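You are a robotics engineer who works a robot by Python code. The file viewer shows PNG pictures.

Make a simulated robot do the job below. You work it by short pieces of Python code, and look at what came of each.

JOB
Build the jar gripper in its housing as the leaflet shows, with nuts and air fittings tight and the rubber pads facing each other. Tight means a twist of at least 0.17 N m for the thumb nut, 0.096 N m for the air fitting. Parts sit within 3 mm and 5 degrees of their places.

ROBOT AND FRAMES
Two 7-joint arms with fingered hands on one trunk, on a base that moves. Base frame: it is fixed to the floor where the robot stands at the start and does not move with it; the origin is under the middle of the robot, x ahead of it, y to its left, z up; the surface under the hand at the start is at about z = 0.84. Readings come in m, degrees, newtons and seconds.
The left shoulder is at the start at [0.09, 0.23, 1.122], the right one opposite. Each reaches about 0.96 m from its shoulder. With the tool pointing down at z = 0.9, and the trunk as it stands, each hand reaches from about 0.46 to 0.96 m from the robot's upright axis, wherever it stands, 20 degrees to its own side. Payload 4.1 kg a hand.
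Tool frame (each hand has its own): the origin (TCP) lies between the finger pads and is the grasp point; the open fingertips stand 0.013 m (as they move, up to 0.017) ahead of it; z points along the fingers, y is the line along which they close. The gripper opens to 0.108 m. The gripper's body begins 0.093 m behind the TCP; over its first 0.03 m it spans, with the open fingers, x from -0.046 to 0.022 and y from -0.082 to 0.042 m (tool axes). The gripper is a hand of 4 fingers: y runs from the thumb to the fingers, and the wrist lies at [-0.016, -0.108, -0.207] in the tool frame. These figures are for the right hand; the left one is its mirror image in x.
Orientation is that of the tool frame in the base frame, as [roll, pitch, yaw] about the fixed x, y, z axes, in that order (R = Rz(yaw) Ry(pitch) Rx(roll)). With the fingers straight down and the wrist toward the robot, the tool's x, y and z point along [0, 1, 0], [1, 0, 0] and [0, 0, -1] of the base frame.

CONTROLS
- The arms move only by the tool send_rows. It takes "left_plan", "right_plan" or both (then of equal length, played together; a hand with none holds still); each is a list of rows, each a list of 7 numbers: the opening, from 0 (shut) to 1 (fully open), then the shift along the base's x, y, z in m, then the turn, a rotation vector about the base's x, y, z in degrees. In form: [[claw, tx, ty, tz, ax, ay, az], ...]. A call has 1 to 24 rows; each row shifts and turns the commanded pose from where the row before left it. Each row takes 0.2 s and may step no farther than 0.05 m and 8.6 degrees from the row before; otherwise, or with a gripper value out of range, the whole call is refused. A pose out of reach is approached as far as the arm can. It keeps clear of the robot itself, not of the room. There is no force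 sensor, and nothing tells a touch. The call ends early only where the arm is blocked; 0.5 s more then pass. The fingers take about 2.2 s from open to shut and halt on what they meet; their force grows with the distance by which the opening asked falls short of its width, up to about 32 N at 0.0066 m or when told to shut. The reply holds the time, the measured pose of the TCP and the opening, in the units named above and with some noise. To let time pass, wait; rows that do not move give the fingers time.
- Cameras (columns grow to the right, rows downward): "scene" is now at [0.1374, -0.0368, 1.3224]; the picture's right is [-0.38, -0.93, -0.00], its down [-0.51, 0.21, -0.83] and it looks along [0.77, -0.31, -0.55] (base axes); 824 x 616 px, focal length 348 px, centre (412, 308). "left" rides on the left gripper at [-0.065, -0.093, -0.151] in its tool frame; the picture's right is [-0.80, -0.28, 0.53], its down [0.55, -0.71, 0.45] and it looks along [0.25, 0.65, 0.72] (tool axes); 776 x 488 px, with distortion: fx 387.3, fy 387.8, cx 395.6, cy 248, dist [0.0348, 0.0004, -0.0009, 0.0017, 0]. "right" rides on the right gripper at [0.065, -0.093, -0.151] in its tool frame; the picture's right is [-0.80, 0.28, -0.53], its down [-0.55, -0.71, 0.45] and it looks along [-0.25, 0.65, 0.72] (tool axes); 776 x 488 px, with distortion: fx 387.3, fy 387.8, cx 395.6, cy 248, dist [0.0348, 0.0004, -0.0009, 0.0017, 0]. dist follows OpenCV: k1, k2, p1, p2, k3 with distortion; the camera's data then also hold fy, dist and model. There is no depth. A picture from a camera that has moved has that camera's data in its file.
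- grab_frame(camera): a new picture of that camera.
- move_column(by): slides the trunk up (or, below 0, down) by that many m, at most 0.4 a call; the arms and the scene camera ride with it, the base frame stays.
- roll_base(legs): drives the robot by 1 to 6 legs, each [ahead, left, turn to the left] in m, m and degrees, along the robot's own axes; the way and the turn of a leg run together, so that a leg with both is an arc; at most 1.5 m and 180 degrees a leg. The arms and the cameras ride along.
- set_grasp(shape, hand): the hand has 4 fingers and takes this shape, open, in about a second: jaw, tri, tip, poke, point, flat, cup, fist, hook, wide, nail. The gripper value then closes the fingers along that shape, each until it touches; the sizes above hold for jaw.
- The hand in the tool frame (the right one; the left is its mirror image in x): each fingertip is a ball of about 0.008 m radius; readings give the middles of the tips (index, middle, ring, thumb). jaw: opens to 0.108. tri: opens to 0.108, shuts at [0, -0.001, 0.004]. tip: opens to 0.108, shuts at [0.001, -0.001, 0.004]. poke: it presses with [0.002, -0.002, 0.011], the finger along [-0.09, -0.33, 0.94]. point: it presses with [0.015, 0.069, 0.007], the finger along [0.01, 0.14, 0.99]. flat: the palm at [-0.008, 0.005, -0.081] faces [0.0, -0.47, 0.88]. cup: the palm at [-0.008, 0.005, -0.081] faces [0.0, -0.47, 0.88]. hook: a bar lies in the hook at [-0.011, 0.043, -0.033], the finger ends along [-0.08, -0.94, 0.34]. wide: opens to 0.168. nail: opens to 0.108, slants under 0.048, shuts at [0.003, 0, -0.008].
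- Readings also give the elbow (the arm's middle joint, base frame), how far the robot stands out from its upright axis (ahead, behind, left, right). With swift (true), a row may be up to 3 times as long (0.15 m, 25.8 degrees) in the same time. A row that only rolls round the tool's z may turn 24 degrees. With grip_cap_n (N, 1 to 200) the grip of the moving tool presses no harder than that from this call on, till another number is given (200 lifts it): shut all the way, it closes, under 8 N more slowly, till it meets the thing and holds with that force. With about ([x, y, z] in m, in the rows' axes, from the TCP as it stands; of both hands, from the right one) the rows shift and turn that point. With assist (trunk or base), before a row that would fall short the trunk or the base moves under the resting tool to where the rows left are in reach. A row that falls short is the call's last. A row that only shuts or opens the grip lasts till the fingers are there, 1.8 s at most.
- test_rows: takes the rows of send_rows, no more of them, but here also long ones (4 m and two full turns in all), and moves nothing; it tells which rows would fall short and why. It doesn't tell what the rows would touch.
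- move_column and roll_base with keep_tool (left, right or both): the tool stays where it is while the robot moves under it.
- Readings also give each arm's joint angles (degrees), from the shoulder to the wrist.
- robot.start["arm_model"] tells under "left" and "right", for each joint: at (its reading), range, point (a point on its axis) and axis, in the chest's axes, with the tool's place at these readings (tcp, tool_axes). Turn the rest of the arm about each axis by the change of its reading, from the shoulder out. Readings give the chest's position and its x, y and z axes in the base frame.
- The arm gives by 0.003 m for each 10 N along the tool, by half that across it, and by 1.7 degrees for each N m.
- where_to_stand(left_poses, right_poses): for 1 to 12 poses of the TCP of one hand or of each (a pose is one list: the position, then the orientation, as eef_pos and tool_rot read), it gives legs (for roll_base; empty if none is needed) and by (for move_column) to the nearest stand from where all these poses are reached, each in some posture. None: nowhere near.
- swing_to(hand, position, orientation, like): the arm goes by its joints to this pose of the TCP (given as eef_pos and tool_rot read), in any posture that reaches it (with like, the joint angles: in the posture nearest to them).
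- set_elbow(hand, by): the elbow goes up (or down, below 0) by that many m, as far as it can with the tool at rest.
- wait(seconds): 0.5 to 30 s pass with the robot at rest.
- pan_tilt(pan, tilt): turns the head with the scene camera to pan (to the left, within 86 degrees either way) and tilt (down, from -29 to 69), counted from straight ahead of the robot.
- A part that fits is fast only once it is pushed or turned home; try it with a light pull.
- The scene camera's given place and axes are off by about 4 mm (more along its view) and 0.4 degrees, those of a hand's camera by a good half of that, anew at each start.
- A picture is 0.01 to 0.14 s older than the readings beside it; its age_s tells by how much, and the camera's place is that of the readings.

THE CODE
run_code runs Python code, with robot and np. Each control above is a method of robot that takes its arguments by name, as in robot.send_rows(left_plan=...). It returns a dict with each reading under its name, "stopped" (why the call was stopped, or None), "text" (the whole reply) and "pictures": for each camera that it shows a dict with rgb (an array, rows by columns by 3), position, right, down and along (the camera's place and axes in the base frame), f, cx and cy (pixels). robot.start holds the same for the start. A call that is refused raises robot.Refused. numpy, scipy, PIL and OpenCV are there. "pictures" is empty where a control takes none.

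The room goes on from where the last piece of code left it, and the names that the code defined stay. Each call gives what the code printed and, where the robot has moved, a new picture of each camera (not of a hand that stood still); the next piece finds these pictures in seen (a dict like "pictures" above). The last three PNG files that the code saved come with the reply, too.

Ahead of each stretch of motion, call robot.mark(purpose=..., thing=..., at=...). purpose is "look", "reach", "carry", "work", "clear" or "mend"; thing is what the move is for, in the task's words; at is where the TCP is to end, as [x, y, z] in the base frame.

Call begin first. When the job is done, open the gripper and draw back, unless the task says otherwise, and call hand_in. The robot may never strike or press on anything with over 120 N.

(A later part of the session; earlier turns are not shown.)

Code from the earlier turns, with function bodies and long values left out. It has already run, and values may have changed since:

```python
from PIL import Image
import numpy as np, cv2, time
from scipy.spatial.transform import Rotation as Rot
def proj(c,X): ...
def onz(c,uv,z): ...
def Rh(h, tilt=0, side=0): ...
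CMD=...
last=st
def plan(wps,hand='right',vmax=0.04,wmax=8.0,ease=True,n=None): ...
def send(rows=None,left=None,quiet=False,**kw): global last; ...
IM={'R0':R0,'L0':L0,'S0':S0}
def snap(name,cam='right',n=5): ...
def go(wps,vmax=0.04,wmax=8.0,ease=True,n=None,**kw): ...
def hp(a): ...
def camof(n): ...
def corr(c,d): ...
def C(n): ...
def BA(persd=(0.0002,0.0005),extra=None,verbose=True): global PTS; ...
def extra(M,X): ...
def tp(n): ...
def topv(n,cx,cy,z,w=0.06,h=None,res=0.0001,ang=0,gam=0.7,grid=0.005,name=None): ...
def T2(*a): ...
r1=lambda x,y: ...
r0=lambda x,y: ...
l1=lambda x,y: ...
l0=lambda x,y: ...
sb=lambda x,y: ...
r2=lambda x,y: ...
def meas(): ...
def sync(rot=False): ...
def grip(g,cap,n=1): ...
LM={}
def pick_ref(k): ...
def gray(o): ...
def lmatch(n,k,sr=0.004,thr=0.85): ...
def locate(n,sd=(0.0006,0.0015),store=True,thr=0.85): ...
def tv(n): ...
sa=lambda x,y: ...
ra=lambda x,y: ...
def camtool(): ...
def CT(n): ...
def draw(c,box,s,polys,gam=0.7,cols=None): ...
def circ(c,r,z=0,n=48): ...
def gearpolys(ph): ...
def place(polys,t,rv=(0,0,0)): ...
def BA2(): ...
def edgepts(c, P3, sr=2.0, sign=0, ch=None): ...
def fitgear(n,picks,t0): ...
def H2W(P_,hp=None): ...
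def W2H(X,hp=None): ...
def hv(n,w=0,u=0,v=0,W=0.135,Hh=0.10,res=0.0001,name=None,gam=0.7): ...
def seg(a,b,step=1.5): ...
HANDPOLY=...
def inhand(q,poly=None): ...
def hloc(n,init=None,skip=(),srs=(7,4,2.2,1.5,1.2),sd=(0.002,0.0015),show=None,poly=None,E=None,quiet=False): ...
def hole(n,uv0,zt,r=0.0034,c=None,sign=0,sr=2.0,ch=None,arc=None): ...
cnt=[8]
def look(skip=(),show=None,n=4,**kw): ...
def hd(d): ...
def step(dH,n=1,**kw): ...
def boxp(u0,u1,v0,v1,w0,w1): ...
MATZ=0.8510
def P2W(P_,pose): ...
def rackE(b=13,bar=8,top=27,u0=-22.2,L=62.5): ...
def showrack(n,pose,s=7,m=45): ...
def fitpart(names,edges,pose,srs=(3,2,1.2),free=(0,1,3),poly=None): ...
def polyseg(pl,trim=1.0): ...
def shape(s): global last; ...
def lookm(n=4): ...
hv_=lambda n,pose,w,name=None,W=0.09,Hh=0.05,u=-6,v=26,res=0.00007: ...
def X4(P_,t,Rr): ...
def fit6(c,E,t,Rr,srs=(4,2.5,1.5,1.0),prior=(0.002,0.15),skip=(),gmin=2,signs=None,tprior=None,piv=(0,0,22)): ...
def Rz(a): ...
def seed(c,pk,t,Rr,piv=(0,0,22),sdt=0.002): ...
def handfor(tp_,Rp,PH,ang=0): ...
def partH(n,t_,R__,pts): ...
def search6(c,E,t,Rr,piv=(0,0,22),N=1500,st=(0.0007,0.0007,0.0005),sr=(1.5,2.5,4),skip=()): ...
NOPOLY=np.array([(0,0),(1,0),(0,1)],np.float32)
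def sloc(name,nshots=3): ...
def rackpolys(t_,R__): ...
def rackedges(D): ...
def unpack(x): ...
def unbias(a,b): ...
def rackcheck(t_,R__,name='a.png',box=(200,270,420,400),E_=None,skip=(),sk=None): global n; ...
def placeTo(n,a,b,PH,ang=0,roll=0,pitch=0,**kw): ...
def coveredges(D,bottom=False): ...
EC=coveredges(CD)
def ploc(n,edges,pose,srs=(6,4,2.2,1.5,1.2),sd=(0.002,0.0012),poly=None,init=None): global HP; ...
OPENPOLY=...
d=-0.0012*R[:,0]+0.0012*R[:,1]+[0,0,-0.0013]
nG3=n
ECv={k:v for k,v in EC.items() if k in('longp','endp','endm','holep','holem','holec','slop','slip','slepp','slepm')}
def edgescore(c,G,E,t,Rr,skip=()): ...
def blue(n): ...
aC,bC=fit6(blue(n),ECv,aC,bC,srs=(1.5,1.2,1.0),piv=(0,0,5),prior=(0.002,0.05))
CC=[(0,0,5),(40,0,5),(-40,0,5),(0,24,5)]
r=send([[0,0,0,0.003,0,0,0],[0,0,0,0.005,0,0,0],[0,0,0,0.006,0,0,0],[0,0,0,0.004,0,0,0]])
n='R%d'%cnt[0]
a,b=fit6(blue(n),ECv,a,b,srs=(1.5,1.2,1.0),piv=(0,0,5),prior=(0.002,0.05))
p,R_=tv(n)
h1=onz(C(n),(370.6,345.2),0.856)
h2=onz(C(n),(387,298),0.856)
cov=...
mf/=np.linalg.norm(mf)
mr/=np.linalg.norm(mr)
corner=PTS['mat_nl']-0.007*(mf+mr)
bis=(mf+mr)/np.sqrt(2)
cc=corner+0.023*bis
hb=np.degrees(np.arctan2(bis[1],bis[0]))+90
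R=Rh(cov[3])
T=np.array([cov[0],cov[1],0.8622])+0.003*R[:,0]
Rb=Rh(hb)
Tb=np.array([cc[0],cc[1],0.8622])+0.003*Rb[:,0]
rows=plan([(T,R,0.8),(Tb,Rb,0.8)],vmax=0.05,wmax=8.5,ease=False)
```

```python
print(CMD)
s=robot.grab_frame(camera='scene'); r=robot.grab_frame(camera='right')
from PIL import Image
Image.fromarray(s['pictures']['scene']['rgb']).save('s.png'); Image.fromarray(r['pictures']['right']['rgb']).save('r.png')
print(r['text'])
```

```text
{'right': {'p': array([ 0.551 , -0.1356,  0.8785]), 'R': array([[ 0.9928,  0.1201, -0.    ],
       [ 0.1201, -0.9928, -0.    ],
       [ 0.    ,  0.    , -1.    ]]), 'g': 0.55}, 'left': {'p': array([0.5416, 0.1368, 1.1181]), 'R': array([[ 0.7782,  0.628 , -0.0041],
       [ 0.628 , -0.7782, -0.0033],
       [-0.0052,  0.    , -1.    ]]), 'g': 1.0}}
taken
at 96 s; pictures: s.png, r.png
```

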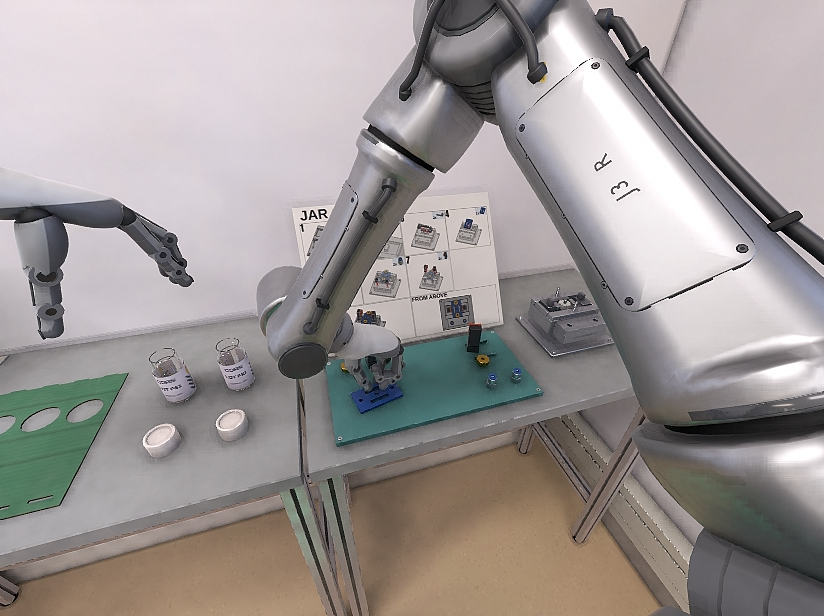

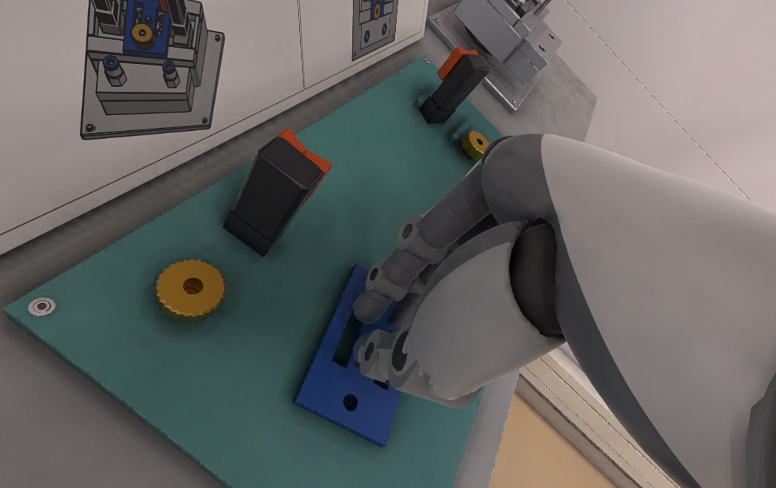

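```python
robot.mark(purpose='mend',thing='cover',at=[float(x) for x in T])
grip(0.87,10)
n=lookm()
cov=fitpart([n],list(ECv.values()),cov,poly=OPENPOLY)
print(last['right_fingertips'])
Image.fromarray(IM[n]['rgb']).save('a.png')
```

```text
t 97.4 stop None pos [ 0.5513 -0.1342  0.8781] err mm [ 0.3  1.4 -0.4] rot err [ 0.  -0.1  0.1] w 0.0951 q [128.2, 28.6, -129.8, 119.0, 109.2, -68.5, 171.5] elb [0.3992, -0.2104, 1.3509]
[[0.0096, 0.0543, 0.0041], [-0.0097, 0.0543, 0.0042], [-0.0275, -0.0078, -0.0602], [-0.006, -0.0539, 0.0031]]
R40 n 6 ['mat_fl', 'nutL', 'nutR'] rms 0.21 tcp raw [ 0.5518 -0.1345  0.8786] vis-raw mm [-0.94 -0.72  0.13] rot [ 0.08  0.03 -0.01]
tcp [ 0.5508 -0.1352  0.8788] vis-eef [-0.49 -1.03  0.65]
fit [  0.5455  -0.1341   0.851  -81.9403] med 0.23 130
[[0.0096, 0.0543, 0.0041], [-0.0097, 0.0543, 0.0042], [-0.0275, -0.0078, -0.0602], [-0.006, -0.0539, 0.0031]]
at 97 s; pictures: scene, right, a.png
```

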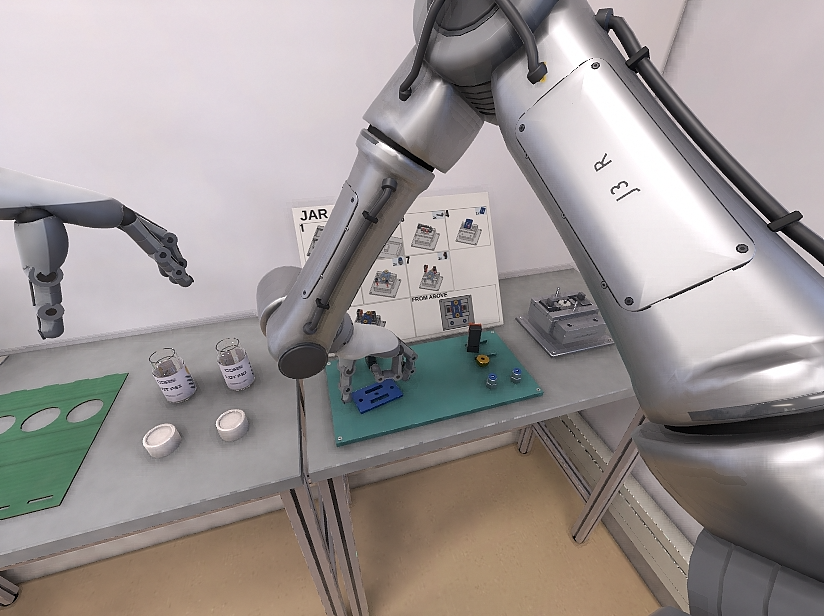

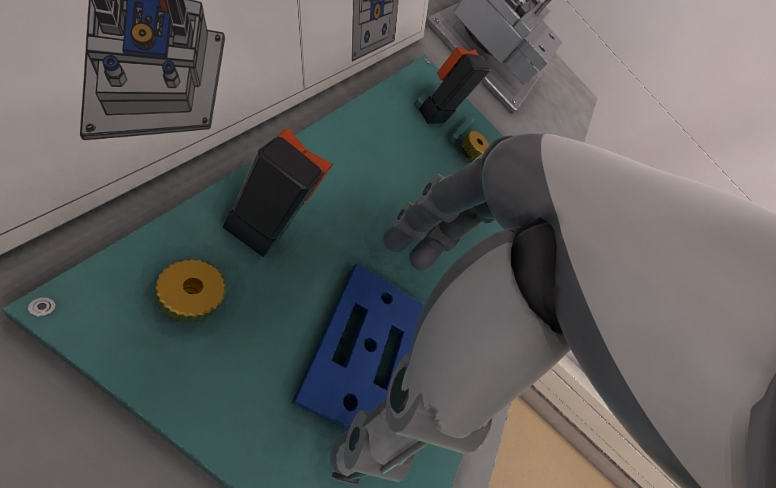

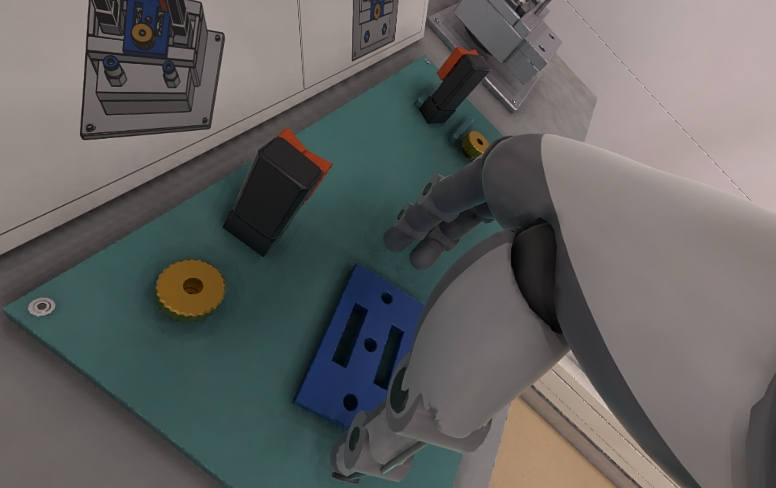

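```python
CMD['right']['p']=tv(n)[0]
T[2]=0.8624
go([(T,R,0.80)],vmax=0.007)
grip(0.70,6)
n=lookm()
cov=fitpart([n],list(ECv.values()),cov,poly=HANDPOLY)
p,Rv=tv(n); print('cover in tool',(np.r_[cov[:2],0.856]-p)@Rv*1e3)
Image.fromarray(cv2.resize(IM[n]['rgb'][200:488,250:560],None,fx=3,fy=3,interpolation=cv2.INTER_CUBIC)).save('a.png')
```

```text
t 98.7 stop None pos [ 0.549  -0.133   0.8618] err mm [ 0.6  0.7 -0.6] rot err [-0.3  0.2 -0.1] w 0.087 q [126.9, 27.4, -130.3, 119.3, 107.3, -67.5, 172.8] elb [0.4027, -0.2104, 1.3443]
t 99.8 stop None pos [ 0.5495 -0.1332  0.8617] err mm [ 1.1  0.5 -0.7] rot err [-0.2  0.2 -0.1] w 0.0752 q [126.8, 27.5, -130.3, 119.2, 107.3, -67.5, 172.7] elb [0.4027, -0.2104, 1.3443]
[[0.0101, 0.0462, 0.0036], [-0.0092, 0.0464, 0.0038], [-0.0268, -0.0068, -0.0663], [-0.0051, -0.0447, 0.0029]]
R41 n 4 ['mat_fl', 'nutL', 'nutR'] rms 0.22 tcp raw [ 0.551  -0.133   0.8628] vis-raw mm [-2.3  -1.48  0.7 ] rot [0.02 0.06 0.05]
tcp [ 0.5487 -0.1344  0.8635] vis-eef [-0.79 -1.23  1.75]
fit [  0.5459  -0.1343   0.851  -81.4036] med 0.18 44
cover in tool [-2.7756 -0.4954  7.4612]
at 100 s; pictures: scene, right, a.png
```

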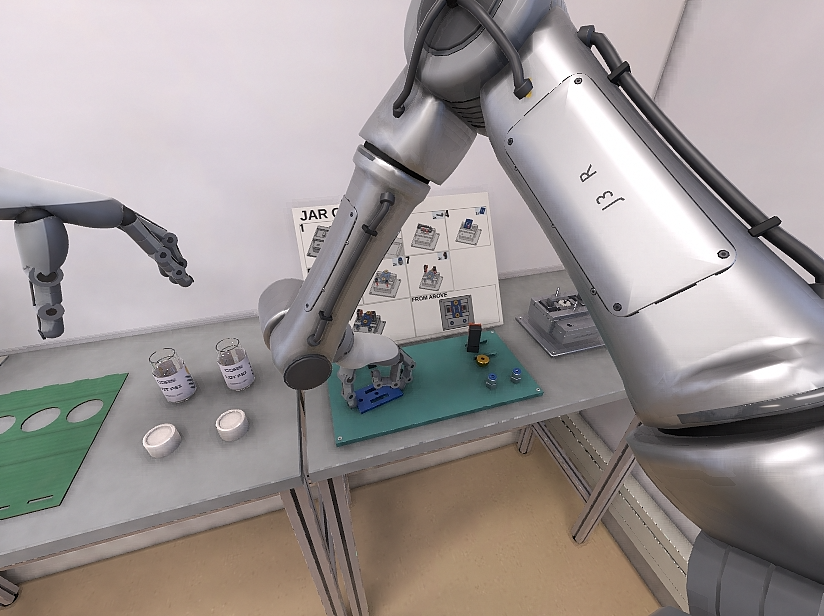

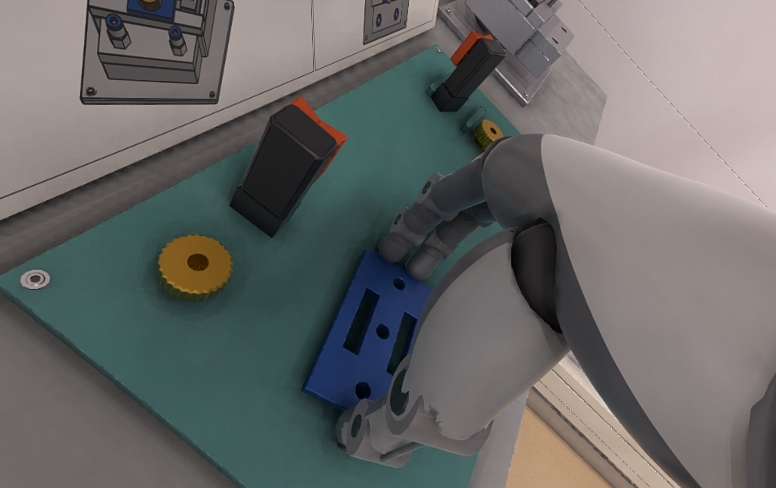

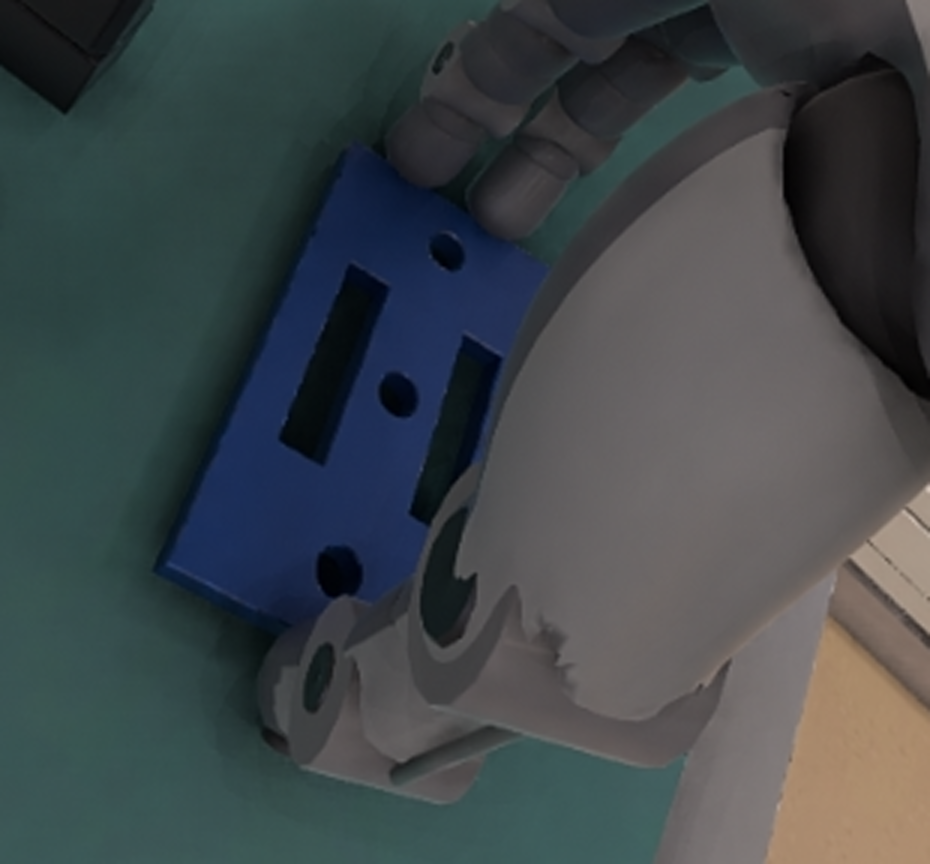

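```python
robot.mark(purpose='carry',thing='cover',at=[float(x) for x in Tb])
Tb[2]=CMD['right']['p'][2]
p0=CMD['right']['p'].copy(); a=0.62
go([(p0+(Tb-p0)*a,Rh(-82+(hb+82)*0.75),None)],vmax=0.008,wmax=7)
n=lookm()
p,Rv=tv(n); c0=p+Rv@np.array([-2.8,-0.5,7.5])*1e-3
cov=fitpart([n],list(ECv.values()),[c0[0],c0[1],0.851,-82+(hb+82)*0.75],poly=HANDPOLY,srs=(6,4,2,1.2))
print('cover in tool',(np.r_[cov[:2],0.856]-p)@Rv*1e3,last['right_fingertips'])
Image.fromarray(draw(C(n),(200,200,560,488),3,[P2W(e,cov) for e in ECv.values()])).save('a.png')
```

```text
t 103.3 stop None pos [ 0.5124 -0.0902  0.8611] err mm [ 0.4 -0.4 -1.3] rot err [-0.4 -0.3  0.4] w 0.0755 q [109.9, 53.6, -126.1, 142.0, 31.4, -59.9, 123.6] elb [0.4002, -0.3989, 1.2714]
R42 n 2 ['mat_fl'] rms 0.09 tcp raw [ 0.5122 -0.0906  0.8635] vis-raw mm [ 0.05 -0.11 -0.18] rot [-0.    0.01 -0.05]
tcp [ 0.5122 -0.0907  0.8633] vis-eef [-0.15 -0.54  2.19]
fit [ 0.5101 -0.0945  0.851   9.6762] med 0.1 44
cover in tool [-3.2823 -2.7512  7.2857] [[0.0089, 0.0459, 0.0042], [-0.0092, 0.0464, 0.0038], [-0.0272, -0.0082, -0.0606], [-0.0046, -0.0472, 0.0031]]
at 103 s; pictures: scene, right, a.png
```

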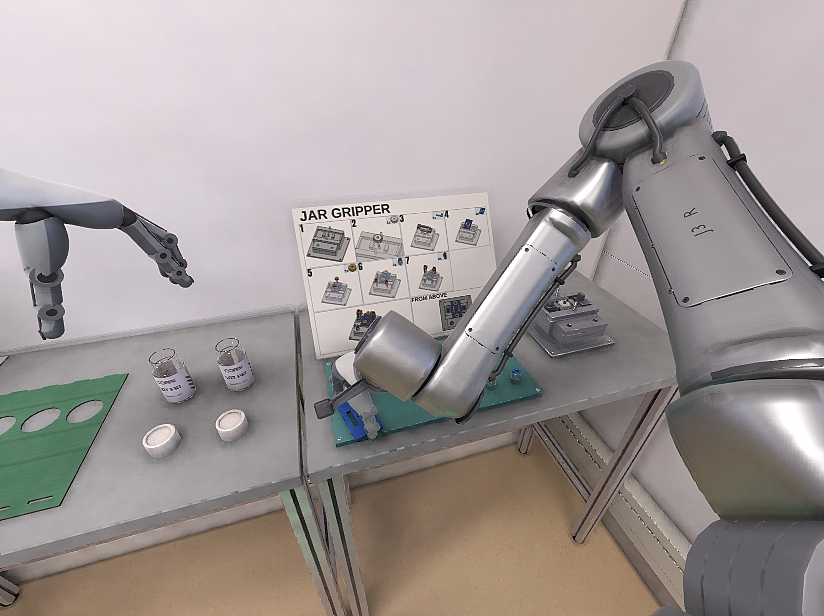

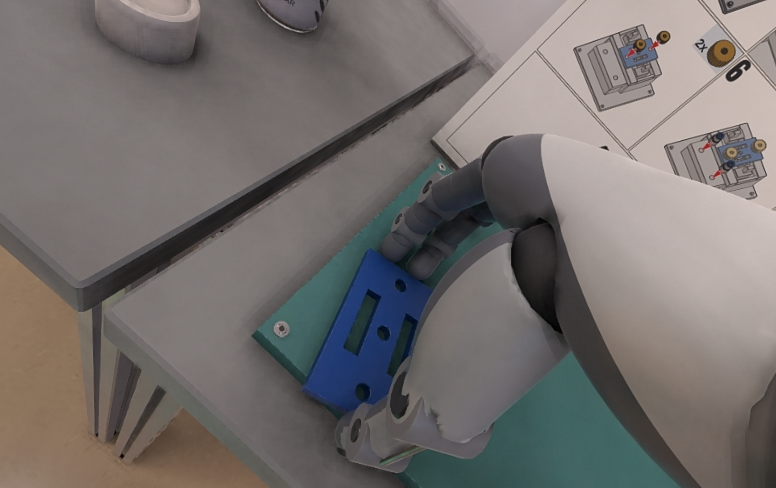

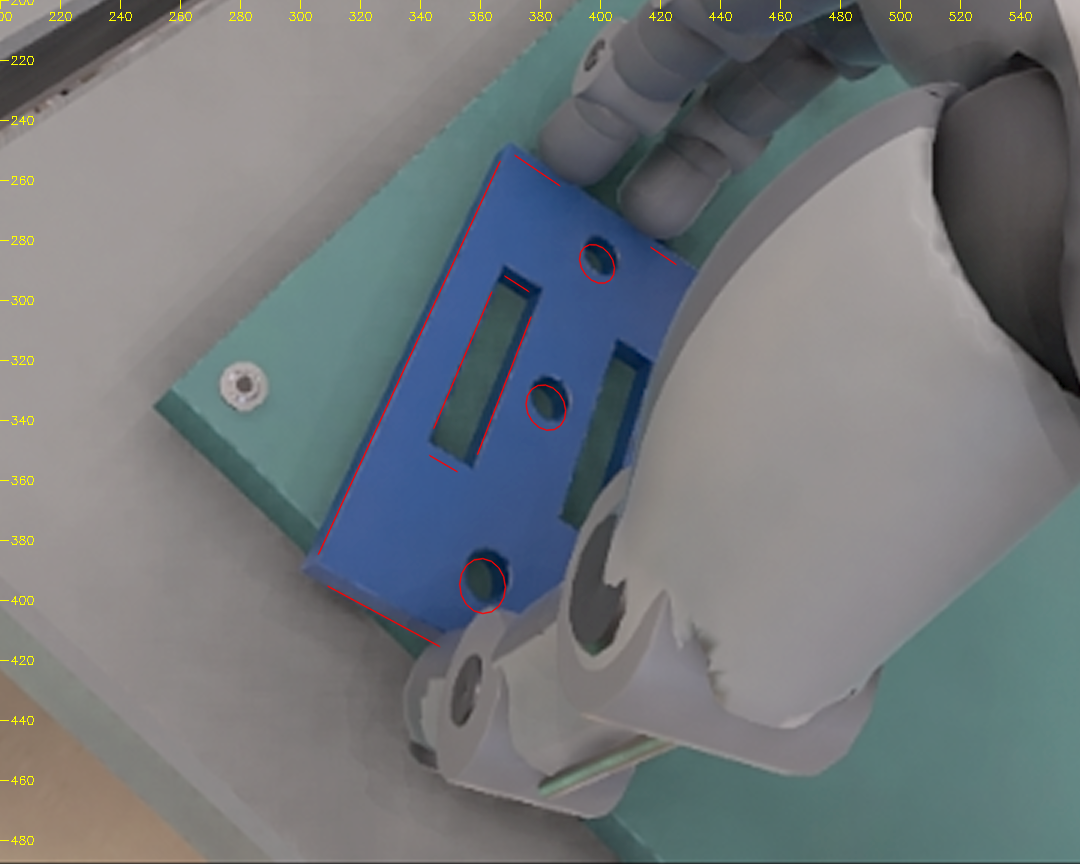

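```python
im=IM[n]['rgb']; Image.fromarray(cv2.resize(im[300:360,245:315],None,fx=12,fy=12,interpolation=cv2.INTER_CUBIC)).save('a.png')
c=C(n); print(onz(c,(251.5,335.5),0.851),onz(c,(281.5,328.5),0.851), onz(c,(258,329),0.851))
topv(n,0.495,-0.07,0.851,0.10,0.10,name='b.png');
```

```text
[ 0.4733 -0.0478  0.851 ] [ 0.4836 -0.0554  0.851 ] [ 0.4771 -0.0481  0.851 ]
at 103 s; pictures: a.png, b.png
```

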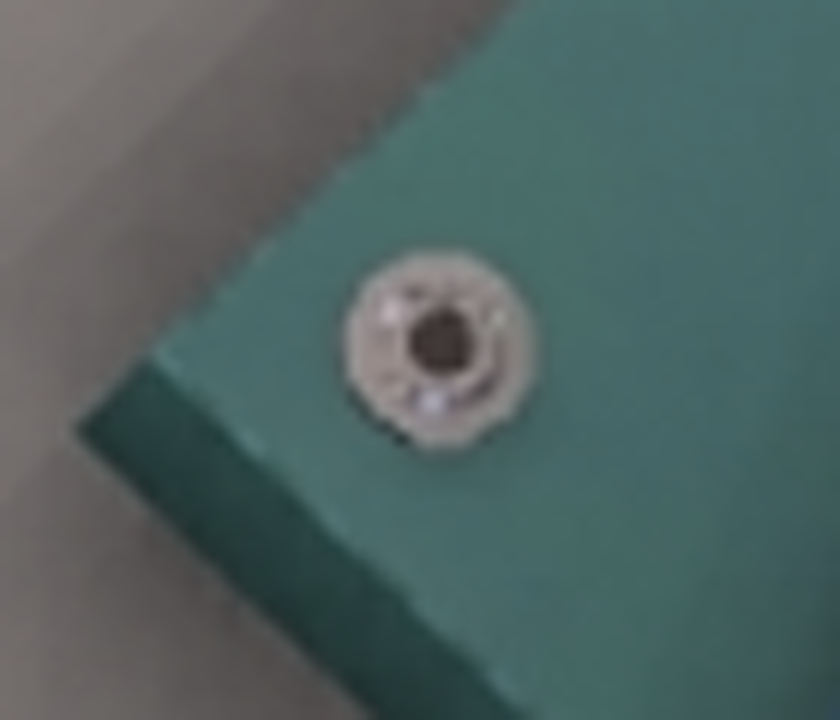

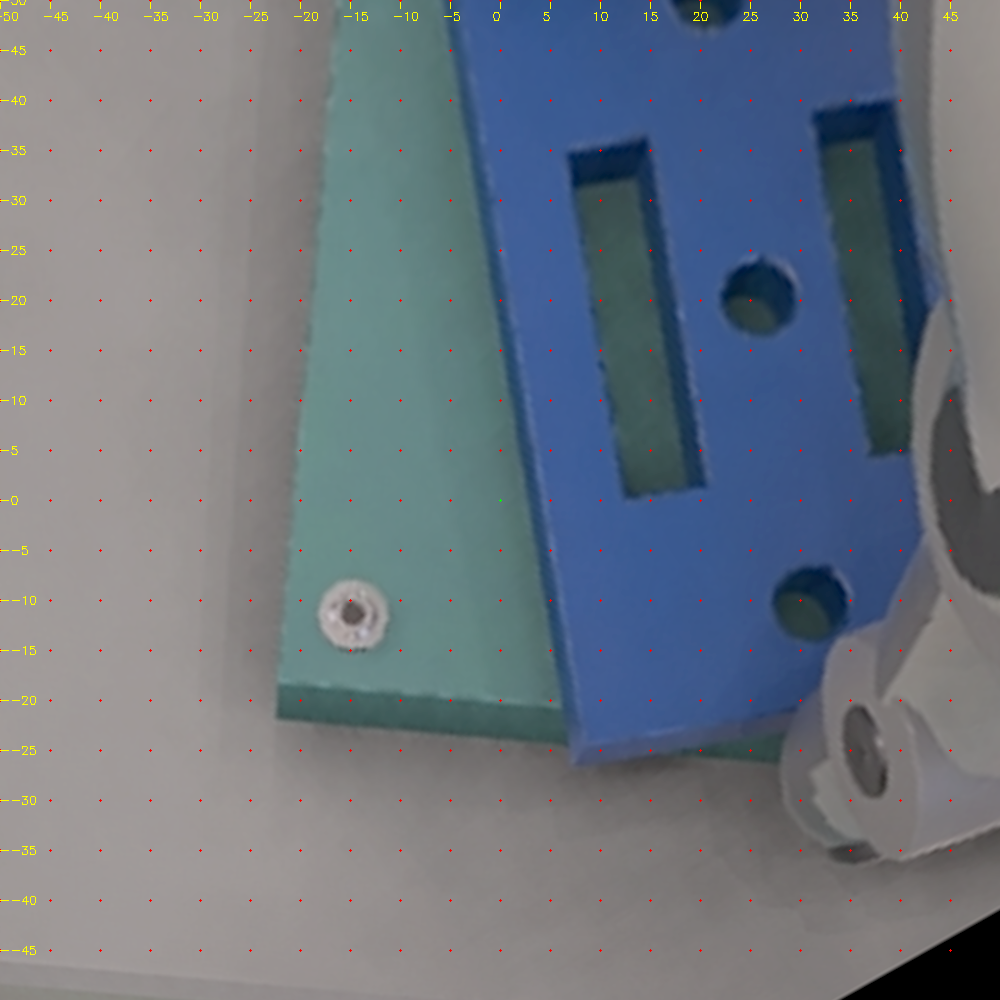

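```python
go([(Tb+np.array([0.0008,-0.0008,0]),Rb,None)],vmax=0.007,wmax=6)
n=lookm()
p,Rv=tv(n); c0=p+Rv@np.array([-2.8,-0.5,7.5])*1e-3
cov=fitpart([n],list(ECv.values()),[c0[0],c0[1],0.851,hb],poly=HANDPOLY,srs=(2.5,2,1.2))
print('cover in tool',(np.r_[cov[:2],0.856]-p)@Rv*1e3,last['right_fingertips'])
Image.fromarray(draw(C(n),(200,200,560,488),3,[P2W(e,cov) for e in ECv.values()]+[seg((0.4771,-0.0481,.851),(0.4771-0.0062,-0.0481-0.07,.851)),seg((0.4771,-0.0481,.851),(0.4771+0.08,-0.0481-0.007,.851))])).save('a.png')
```

```text
t 105.3 stop None pos [ 0.4908 -0.0639  0.8627] err mm [ 0.3 -0.3  0.3] rot err [ 0.1 -0.   0.3] w 0.0756 q [109.6, 57.1, -128.2, 139.5, 21.2, -38.2, 102.0] elb [0.3896, -0.4207, 1.2692]
no landmarks
tcp [ 0.4898 -0.0632  0.8619] vis-eef [-1.01  0.74 -0.84]
fit [ 0.4906 -0.0662  0.851  40.438 ] med 0.1 45
cover in tool [-2.8751 -1.3495  5.8461] [[0.0089, 0.0459, 0.0042], [-0.0092, 0.0464, 0.0038], [-0.0272, -0.0082, -0.0606], [-0.0046, -0.0472, 0.0031]]
at 105 s; pictures: scene, right, a.png
```

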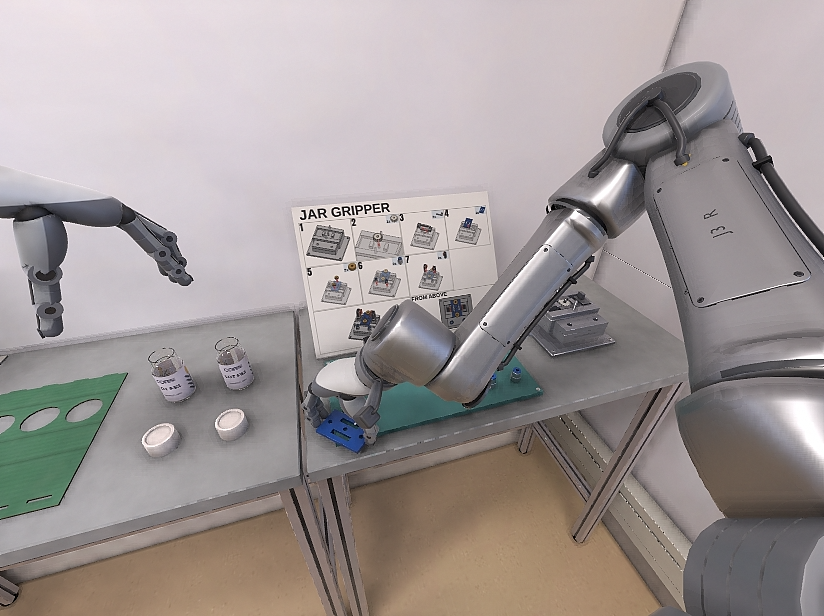

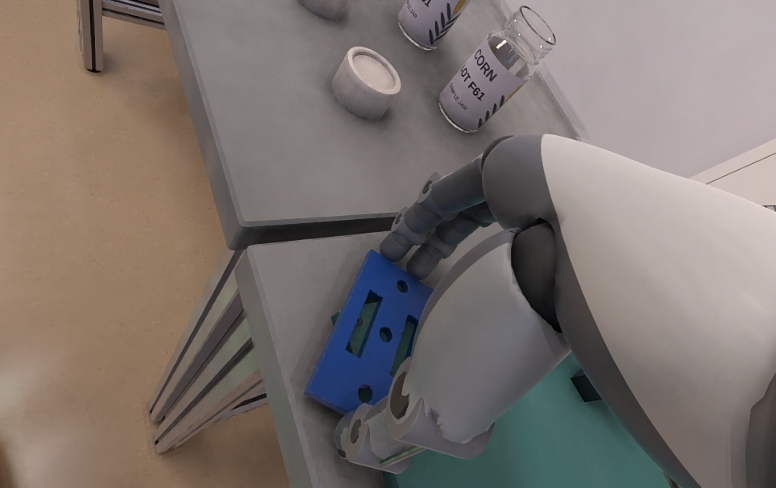

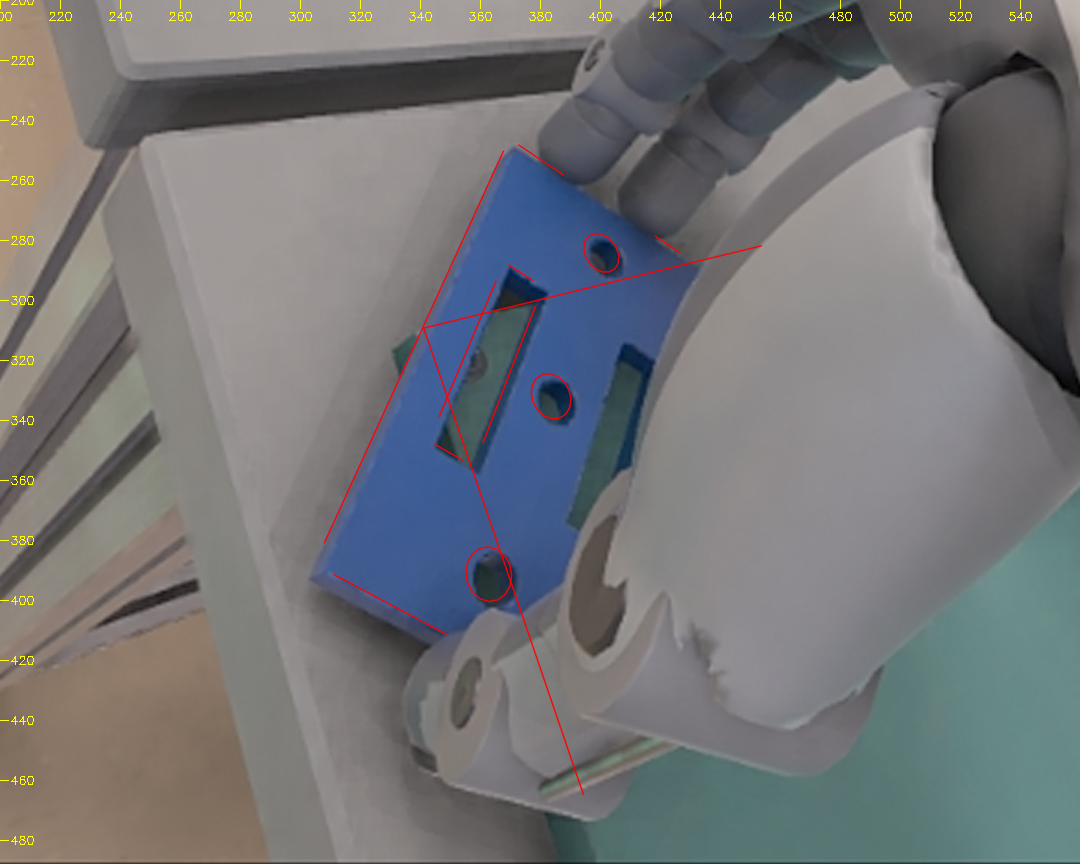

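```python
robot.mark(purpose='reach',thing='cover',at=[0.4905,-0.0636,0.8564])
send([[0.785,0,0,0,0,0,0]])
send([[0.785,0,0,-0.003,0,0,0]]*2)
grip(0.62,8)
cnt[0]+=1; n='R%d'%cnt[0]; snap(n,n=4)
a0=np.array([-2.9,-1.3,1.6])*1e-3; b0=np.array([[0,1,0],[1,0,0],[0,0,-1.]])
print(aC,bC)
a1,b1=fit6(blue(n),ECv,a0-b0@np.array([0,0,.005]),b0,piv=(0,0,5),prior=(0.002,0.05))
print((a1+b1@np.array([0,0,.005]))*1e3,np.degrees(Rot.from_matrix(b1@b0.T).as_rotvec()))
Image.fromarray(draw(CT(n),(200,200,560,488),3,[X4(e,a1,b1) for e in ECv.values()])).save('a.png')
```

```text
t 106.7 stop None pos [ 0.4911 -0.064   0.8608] err mm [ 0.6 -0.4 -1.6] rot err [0.1 0.1 0.2] w 0.0833 q [109.5, 57.1, -128.2, 139.5, 21.1, -38.2, 102.0] elb [0.3885, -0.4203, 1.2687]
t 107.4 stop None pos [ 0.4927 -0.0642  0.8554] err mm [ 2.2 -0.6 -1. ] rot err [0.1 0.1 0.2] w 0.0826 q [108.4, 56.9, -128.1, 139.0, 20.3, -38.4, 102.0] elb [0.389, -0.423, 1.2645]
t 108.3 stop None pos [ 0.4925 -0.0641  0.8555] err mm [ 2.  -0.5 -0.9] rot err [ 0.1 -0.   0.2] w 0.0761 q [108.4, 56.9, -128.1, 139.0, 20.3, -38.4, 102.0] elb [0.3897, -0.4247, 1.2626]
[[0.0092, 0.0449, 0.0041], [-0.0089, 0.0456, 0.0048], [-0.027, -0.0073, -0.0607], [-0.0055, -0.0468, 0.003]]
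[-0.0068 -0.0022  0.0116] [[ 0.0184  0.9998  0.0035]
 [ 0.9997 -0.0184  0.0154]
 [ 0.0155  0.0032 -0.9999]]
fit6 n 115 med 0.23 dx [ 0.91 -0.86 -2.8 ] dr [ 0.68 -0.57 -0.29] sd [0.17 0.26 0.46] [0.3  0.42 0.15]
[-1.9935 -2.1565 -1.2002] [ 0.6797 -0.5692 -0.2913]
at 108 s; pictures: scene, right, a.png
```

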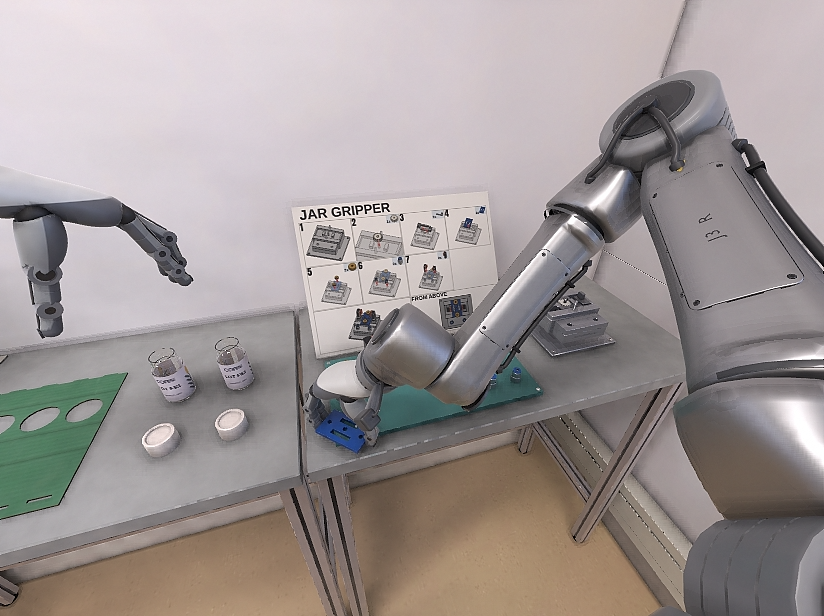

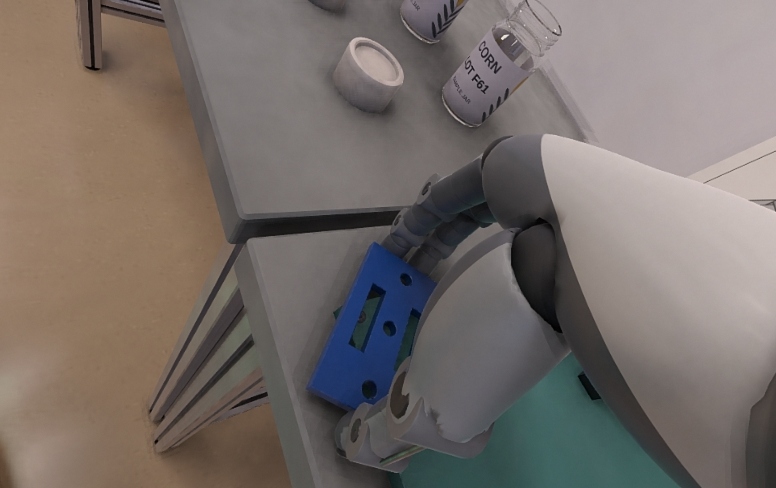

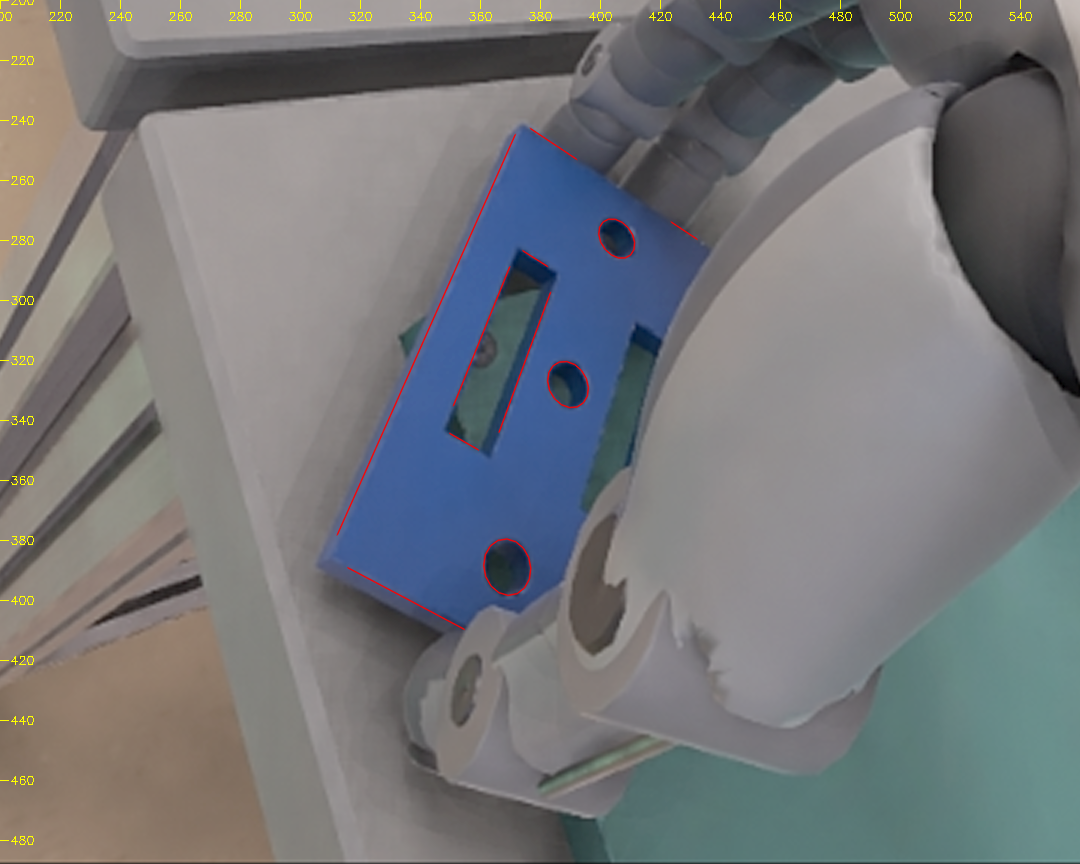

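```python
Tc,Rc=handfor(a1,b1,(0,0,29),0); print(Tc,W2H(Tc),Rot.from_matrix(Rc).as_euler('xyz',degrees=True))
robot.mark(purpose='carry',thing='cover',at=[float(x) for x in H2W((0,0,4))])
send([[0.62,0,0,0.004,0,0,0],[0.62,0,0,0.007,0,0,0],[0.62,0,-0.002,0.009,0,0,0]])
cnt[0]+=1; n='R%d'%cnt[0]; snap(n,n=5)
a1,b1=fit6(blue(n),ECv,a1,b1,piv=(0,0,5),prior=(0.002,0.05))
print((a1+b1@np.array([0,0,.005]))*1e3,np.degrees(Rot.from_matrix(b1@b0.T).as_rotvec()),last['right_fingertips'])
Image.fromarray(draw(CT(n),(200,200,560,488),3,[X4(e,a1,b1) for e in ECv.values()])).save('a.png')
```

```text
[ 0.6022 -0.5833  0.9393] [ 2.1807  1.9942 32.8453] [179.3217  -0.5709  84.5621]
t 109.4 stop None pos [ 0.4914 -0.0659  0.8743] err mm [ 0.9 -0.3 -2.1] rot err [0.2 0.1 0.2] w 0.0761 q [112.2, 57.8, -129.2, 140.0, 22.5, -36.9, 101.9] elb [0.3841, -0.4227, 1.2822]
fit6 n 97 med 0.36 dx [ 1.   -1.16 -1.8 ] dr [ 1.48 -1.46  0.73] sd [0.17 0.26 0.47] [0.3  0.47 0.13]
[-0.9929 -3.312  -3.0046] [ 2.1691 -2.0235  0.4378] [[0.0092, 0.0449, 0.0041], [-0.0086, 0.0448, 0.004], [-0.0273, -0.0069, -0.0697], [-0.0049, -0.0463, 0.0029]]
at 109 s; pictures: scene, right, a.png
```

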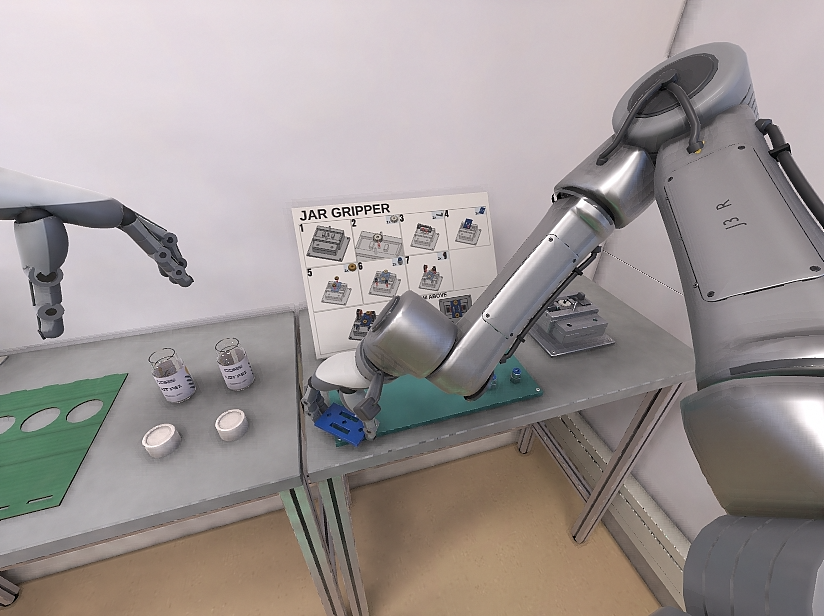

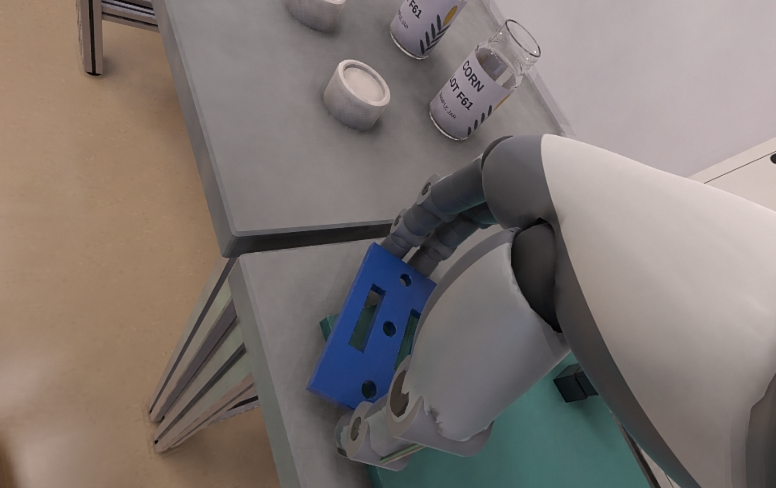

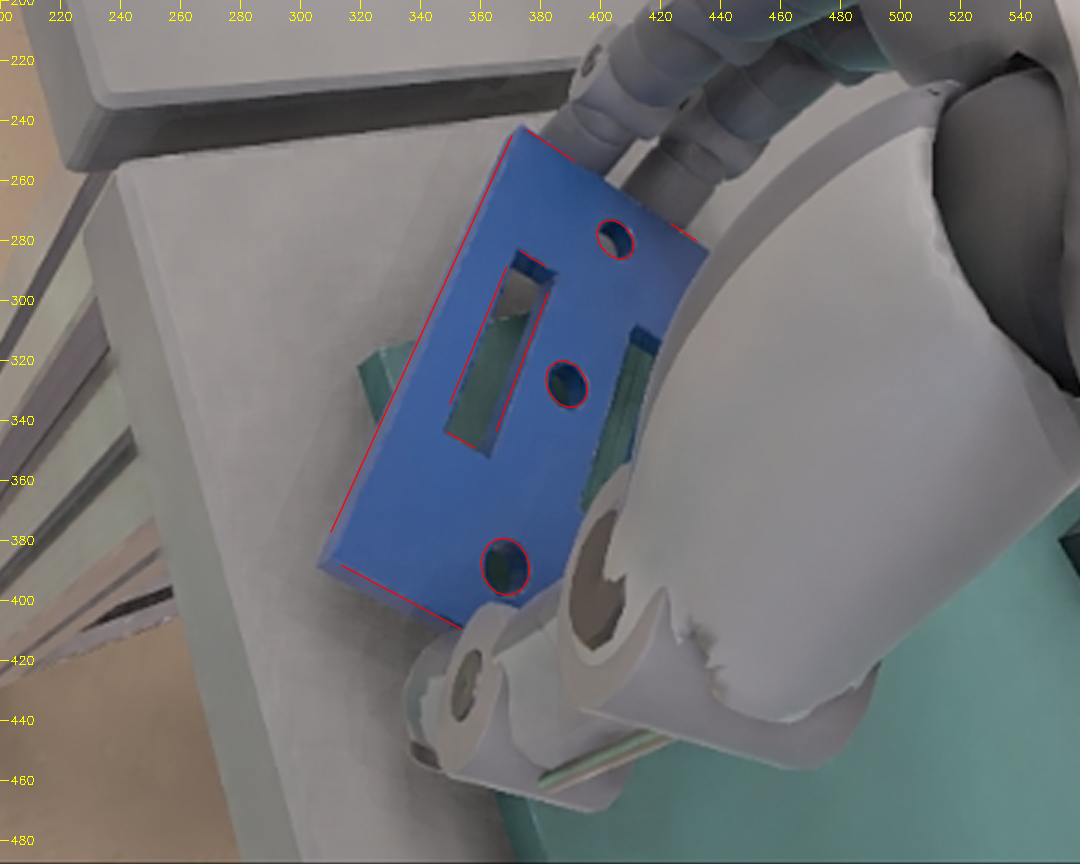

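```python
for nn in ('R44','R45'):
  c=blue(nn)
  for zt in (-0.002,0.0,0.002):
    hs=[hole(nn,uv,zt,0.0037,c=c,sr=2.5) for uv in ((405.5,279.5),(389,328),(368.5,389))]
    P_=np.array([h[0] for h in hs])*1e3
    print(nn,zt,P_[:,:2].round(2).tolist(),[round(h[1]*1e3,2) for h in hs],np.linalg.norm(P_[0]-P_[1]).round(2),np.linalg.norm(P_[2]-P_[1]).round(2))
print(Rot.from_matrix(tp('R44')[1]).as_euler('xyz',degrees=True))
Image.fromarray(cv2.resize(IM[n]['rgb'][260:410,340:440],None,fx=8,fy=8,interpolation=cv2.INTER_CUBIC)).save('a.png')
```

```text
R44 -0.002 [[-1.33, 26.89], [-1.7, -2.68], [-1.94, -32.27]] [np.float64(3.5), np.float64(3.55), np.float64(3.54)] 29.58 29.59
R44 0.0 [[-2.19, 28.48], [-2.56, -1.5], [-2.8, -31.45]] [np.float64(3.56), np.float64(3.61), np.float64(3.58)] 29.98 29.95
R44 0.002 [[-3.03, 30.11], [-3.42, -0.25], [-3.67, -30.66]] [np.float64(3.6), np.float64(3.65), np.float64(3.65)] 30.36 30.41
R45 -0.002 [[-1.32, 26.48], [-1.61, -2.9], [-1.85, -32.37]] [np.float64(3.49), np.float64(3.54), np.float64(3.56)] 29.38 29.47
R45 0.0 [[-2.18, 28.07], [-2.45, -1.7], [-2.71, -31.56]] [np.float64(3.52), np.float64(3.56), np.float64(3.62)] 29.77 29.86
R45 0.002 [[-3.02, 29.7], [-3.31, -0.47], [-3.56, -30.75]] [np.float64(3.57), np.float64(3.62), np.float64(3.67)] 30.17 30.28
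[179.9733  -0.1137 130.2745]
at 109 s; pictures: a.png
```

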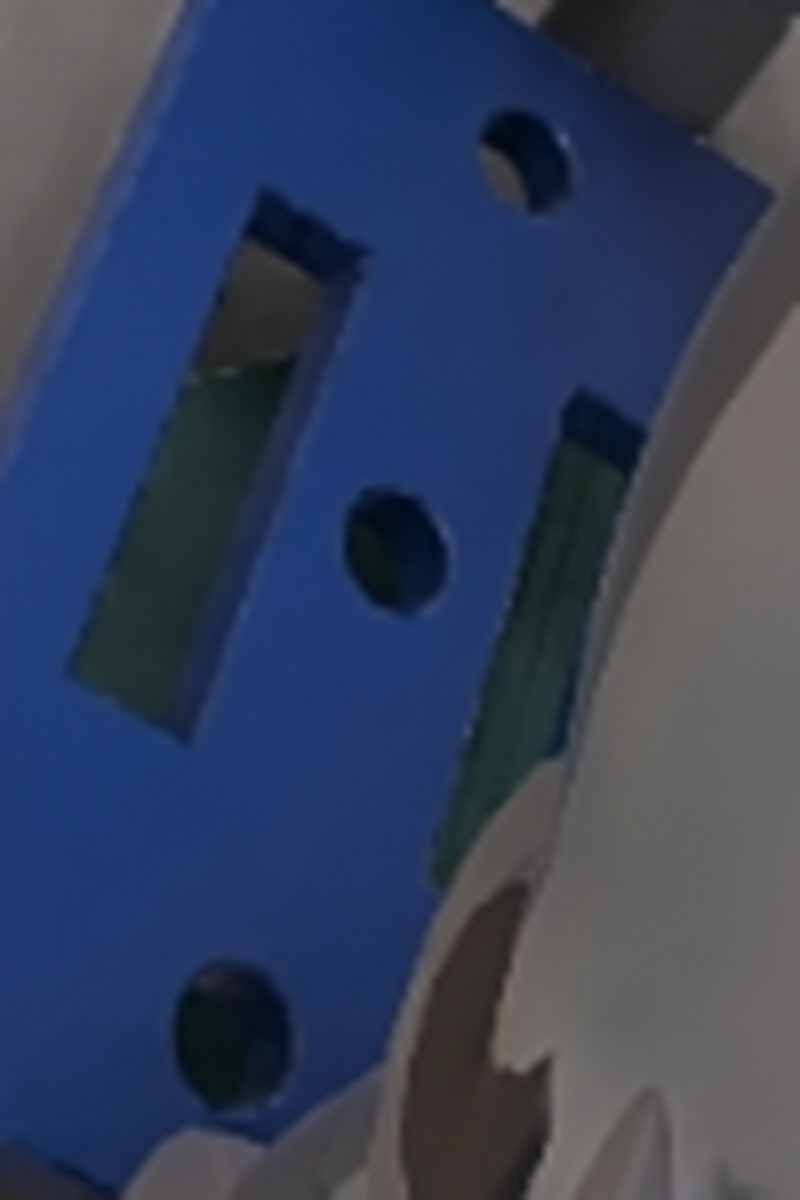

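```python
a1=np.array([-2.5,-1.55,5.2])*1e-3; b1=Rot.from_euler('z',-0.53,degrees=True).as_matrix()@b0; print(b1)
Tc,Rc=handfor(a1,b1,(0,0,27),0); print(Tc,W2H(Tc))
go([((0.505,-0.11,0.935),Rh(33),None),((0.55,-0.30,0.965),Rh(15),None),(Tc+np.array([-0.005,0.05,0.02]),Rh(-3),None),(Tc+np.array([0,0.006,0.010]),Rc,None),(Tc,Rc,None)],vmax=0.035)
n=look(skip=('stop','in','ewi'),show='a.png')
```

```text
[[ 0.0093  1.      0.    ]
 [ 1.     -0.0093  0.    ]
 [ 0.      0.     -1.    ]]
[ 0.6016 -0.5828  0.9387] [ 1.5731  2.4856 32.2   ]
t 114.3 stop None pos [ 0.605  -0.5833  0.9399] err mm [ 3.4 -0.5  1.2] rot err [ 0.2 -0.   0.4] w 0.0745 q [105.4, 101.6, -120.2, 106.0, 82.4, -36.5, 35.6] elb [0.155, -0.5901, 1.2351]
R46 pts 147 med 0.17 tcp(H) [ 3.43  2.61 33.  ] vis-raw [-0.49 -0.11 -0.43] vis-eef [-1.55  0.49 -0.4 ] rot [-0.01  0.03  0.07]
at 114 s; pictures: scene, right, a.png
```

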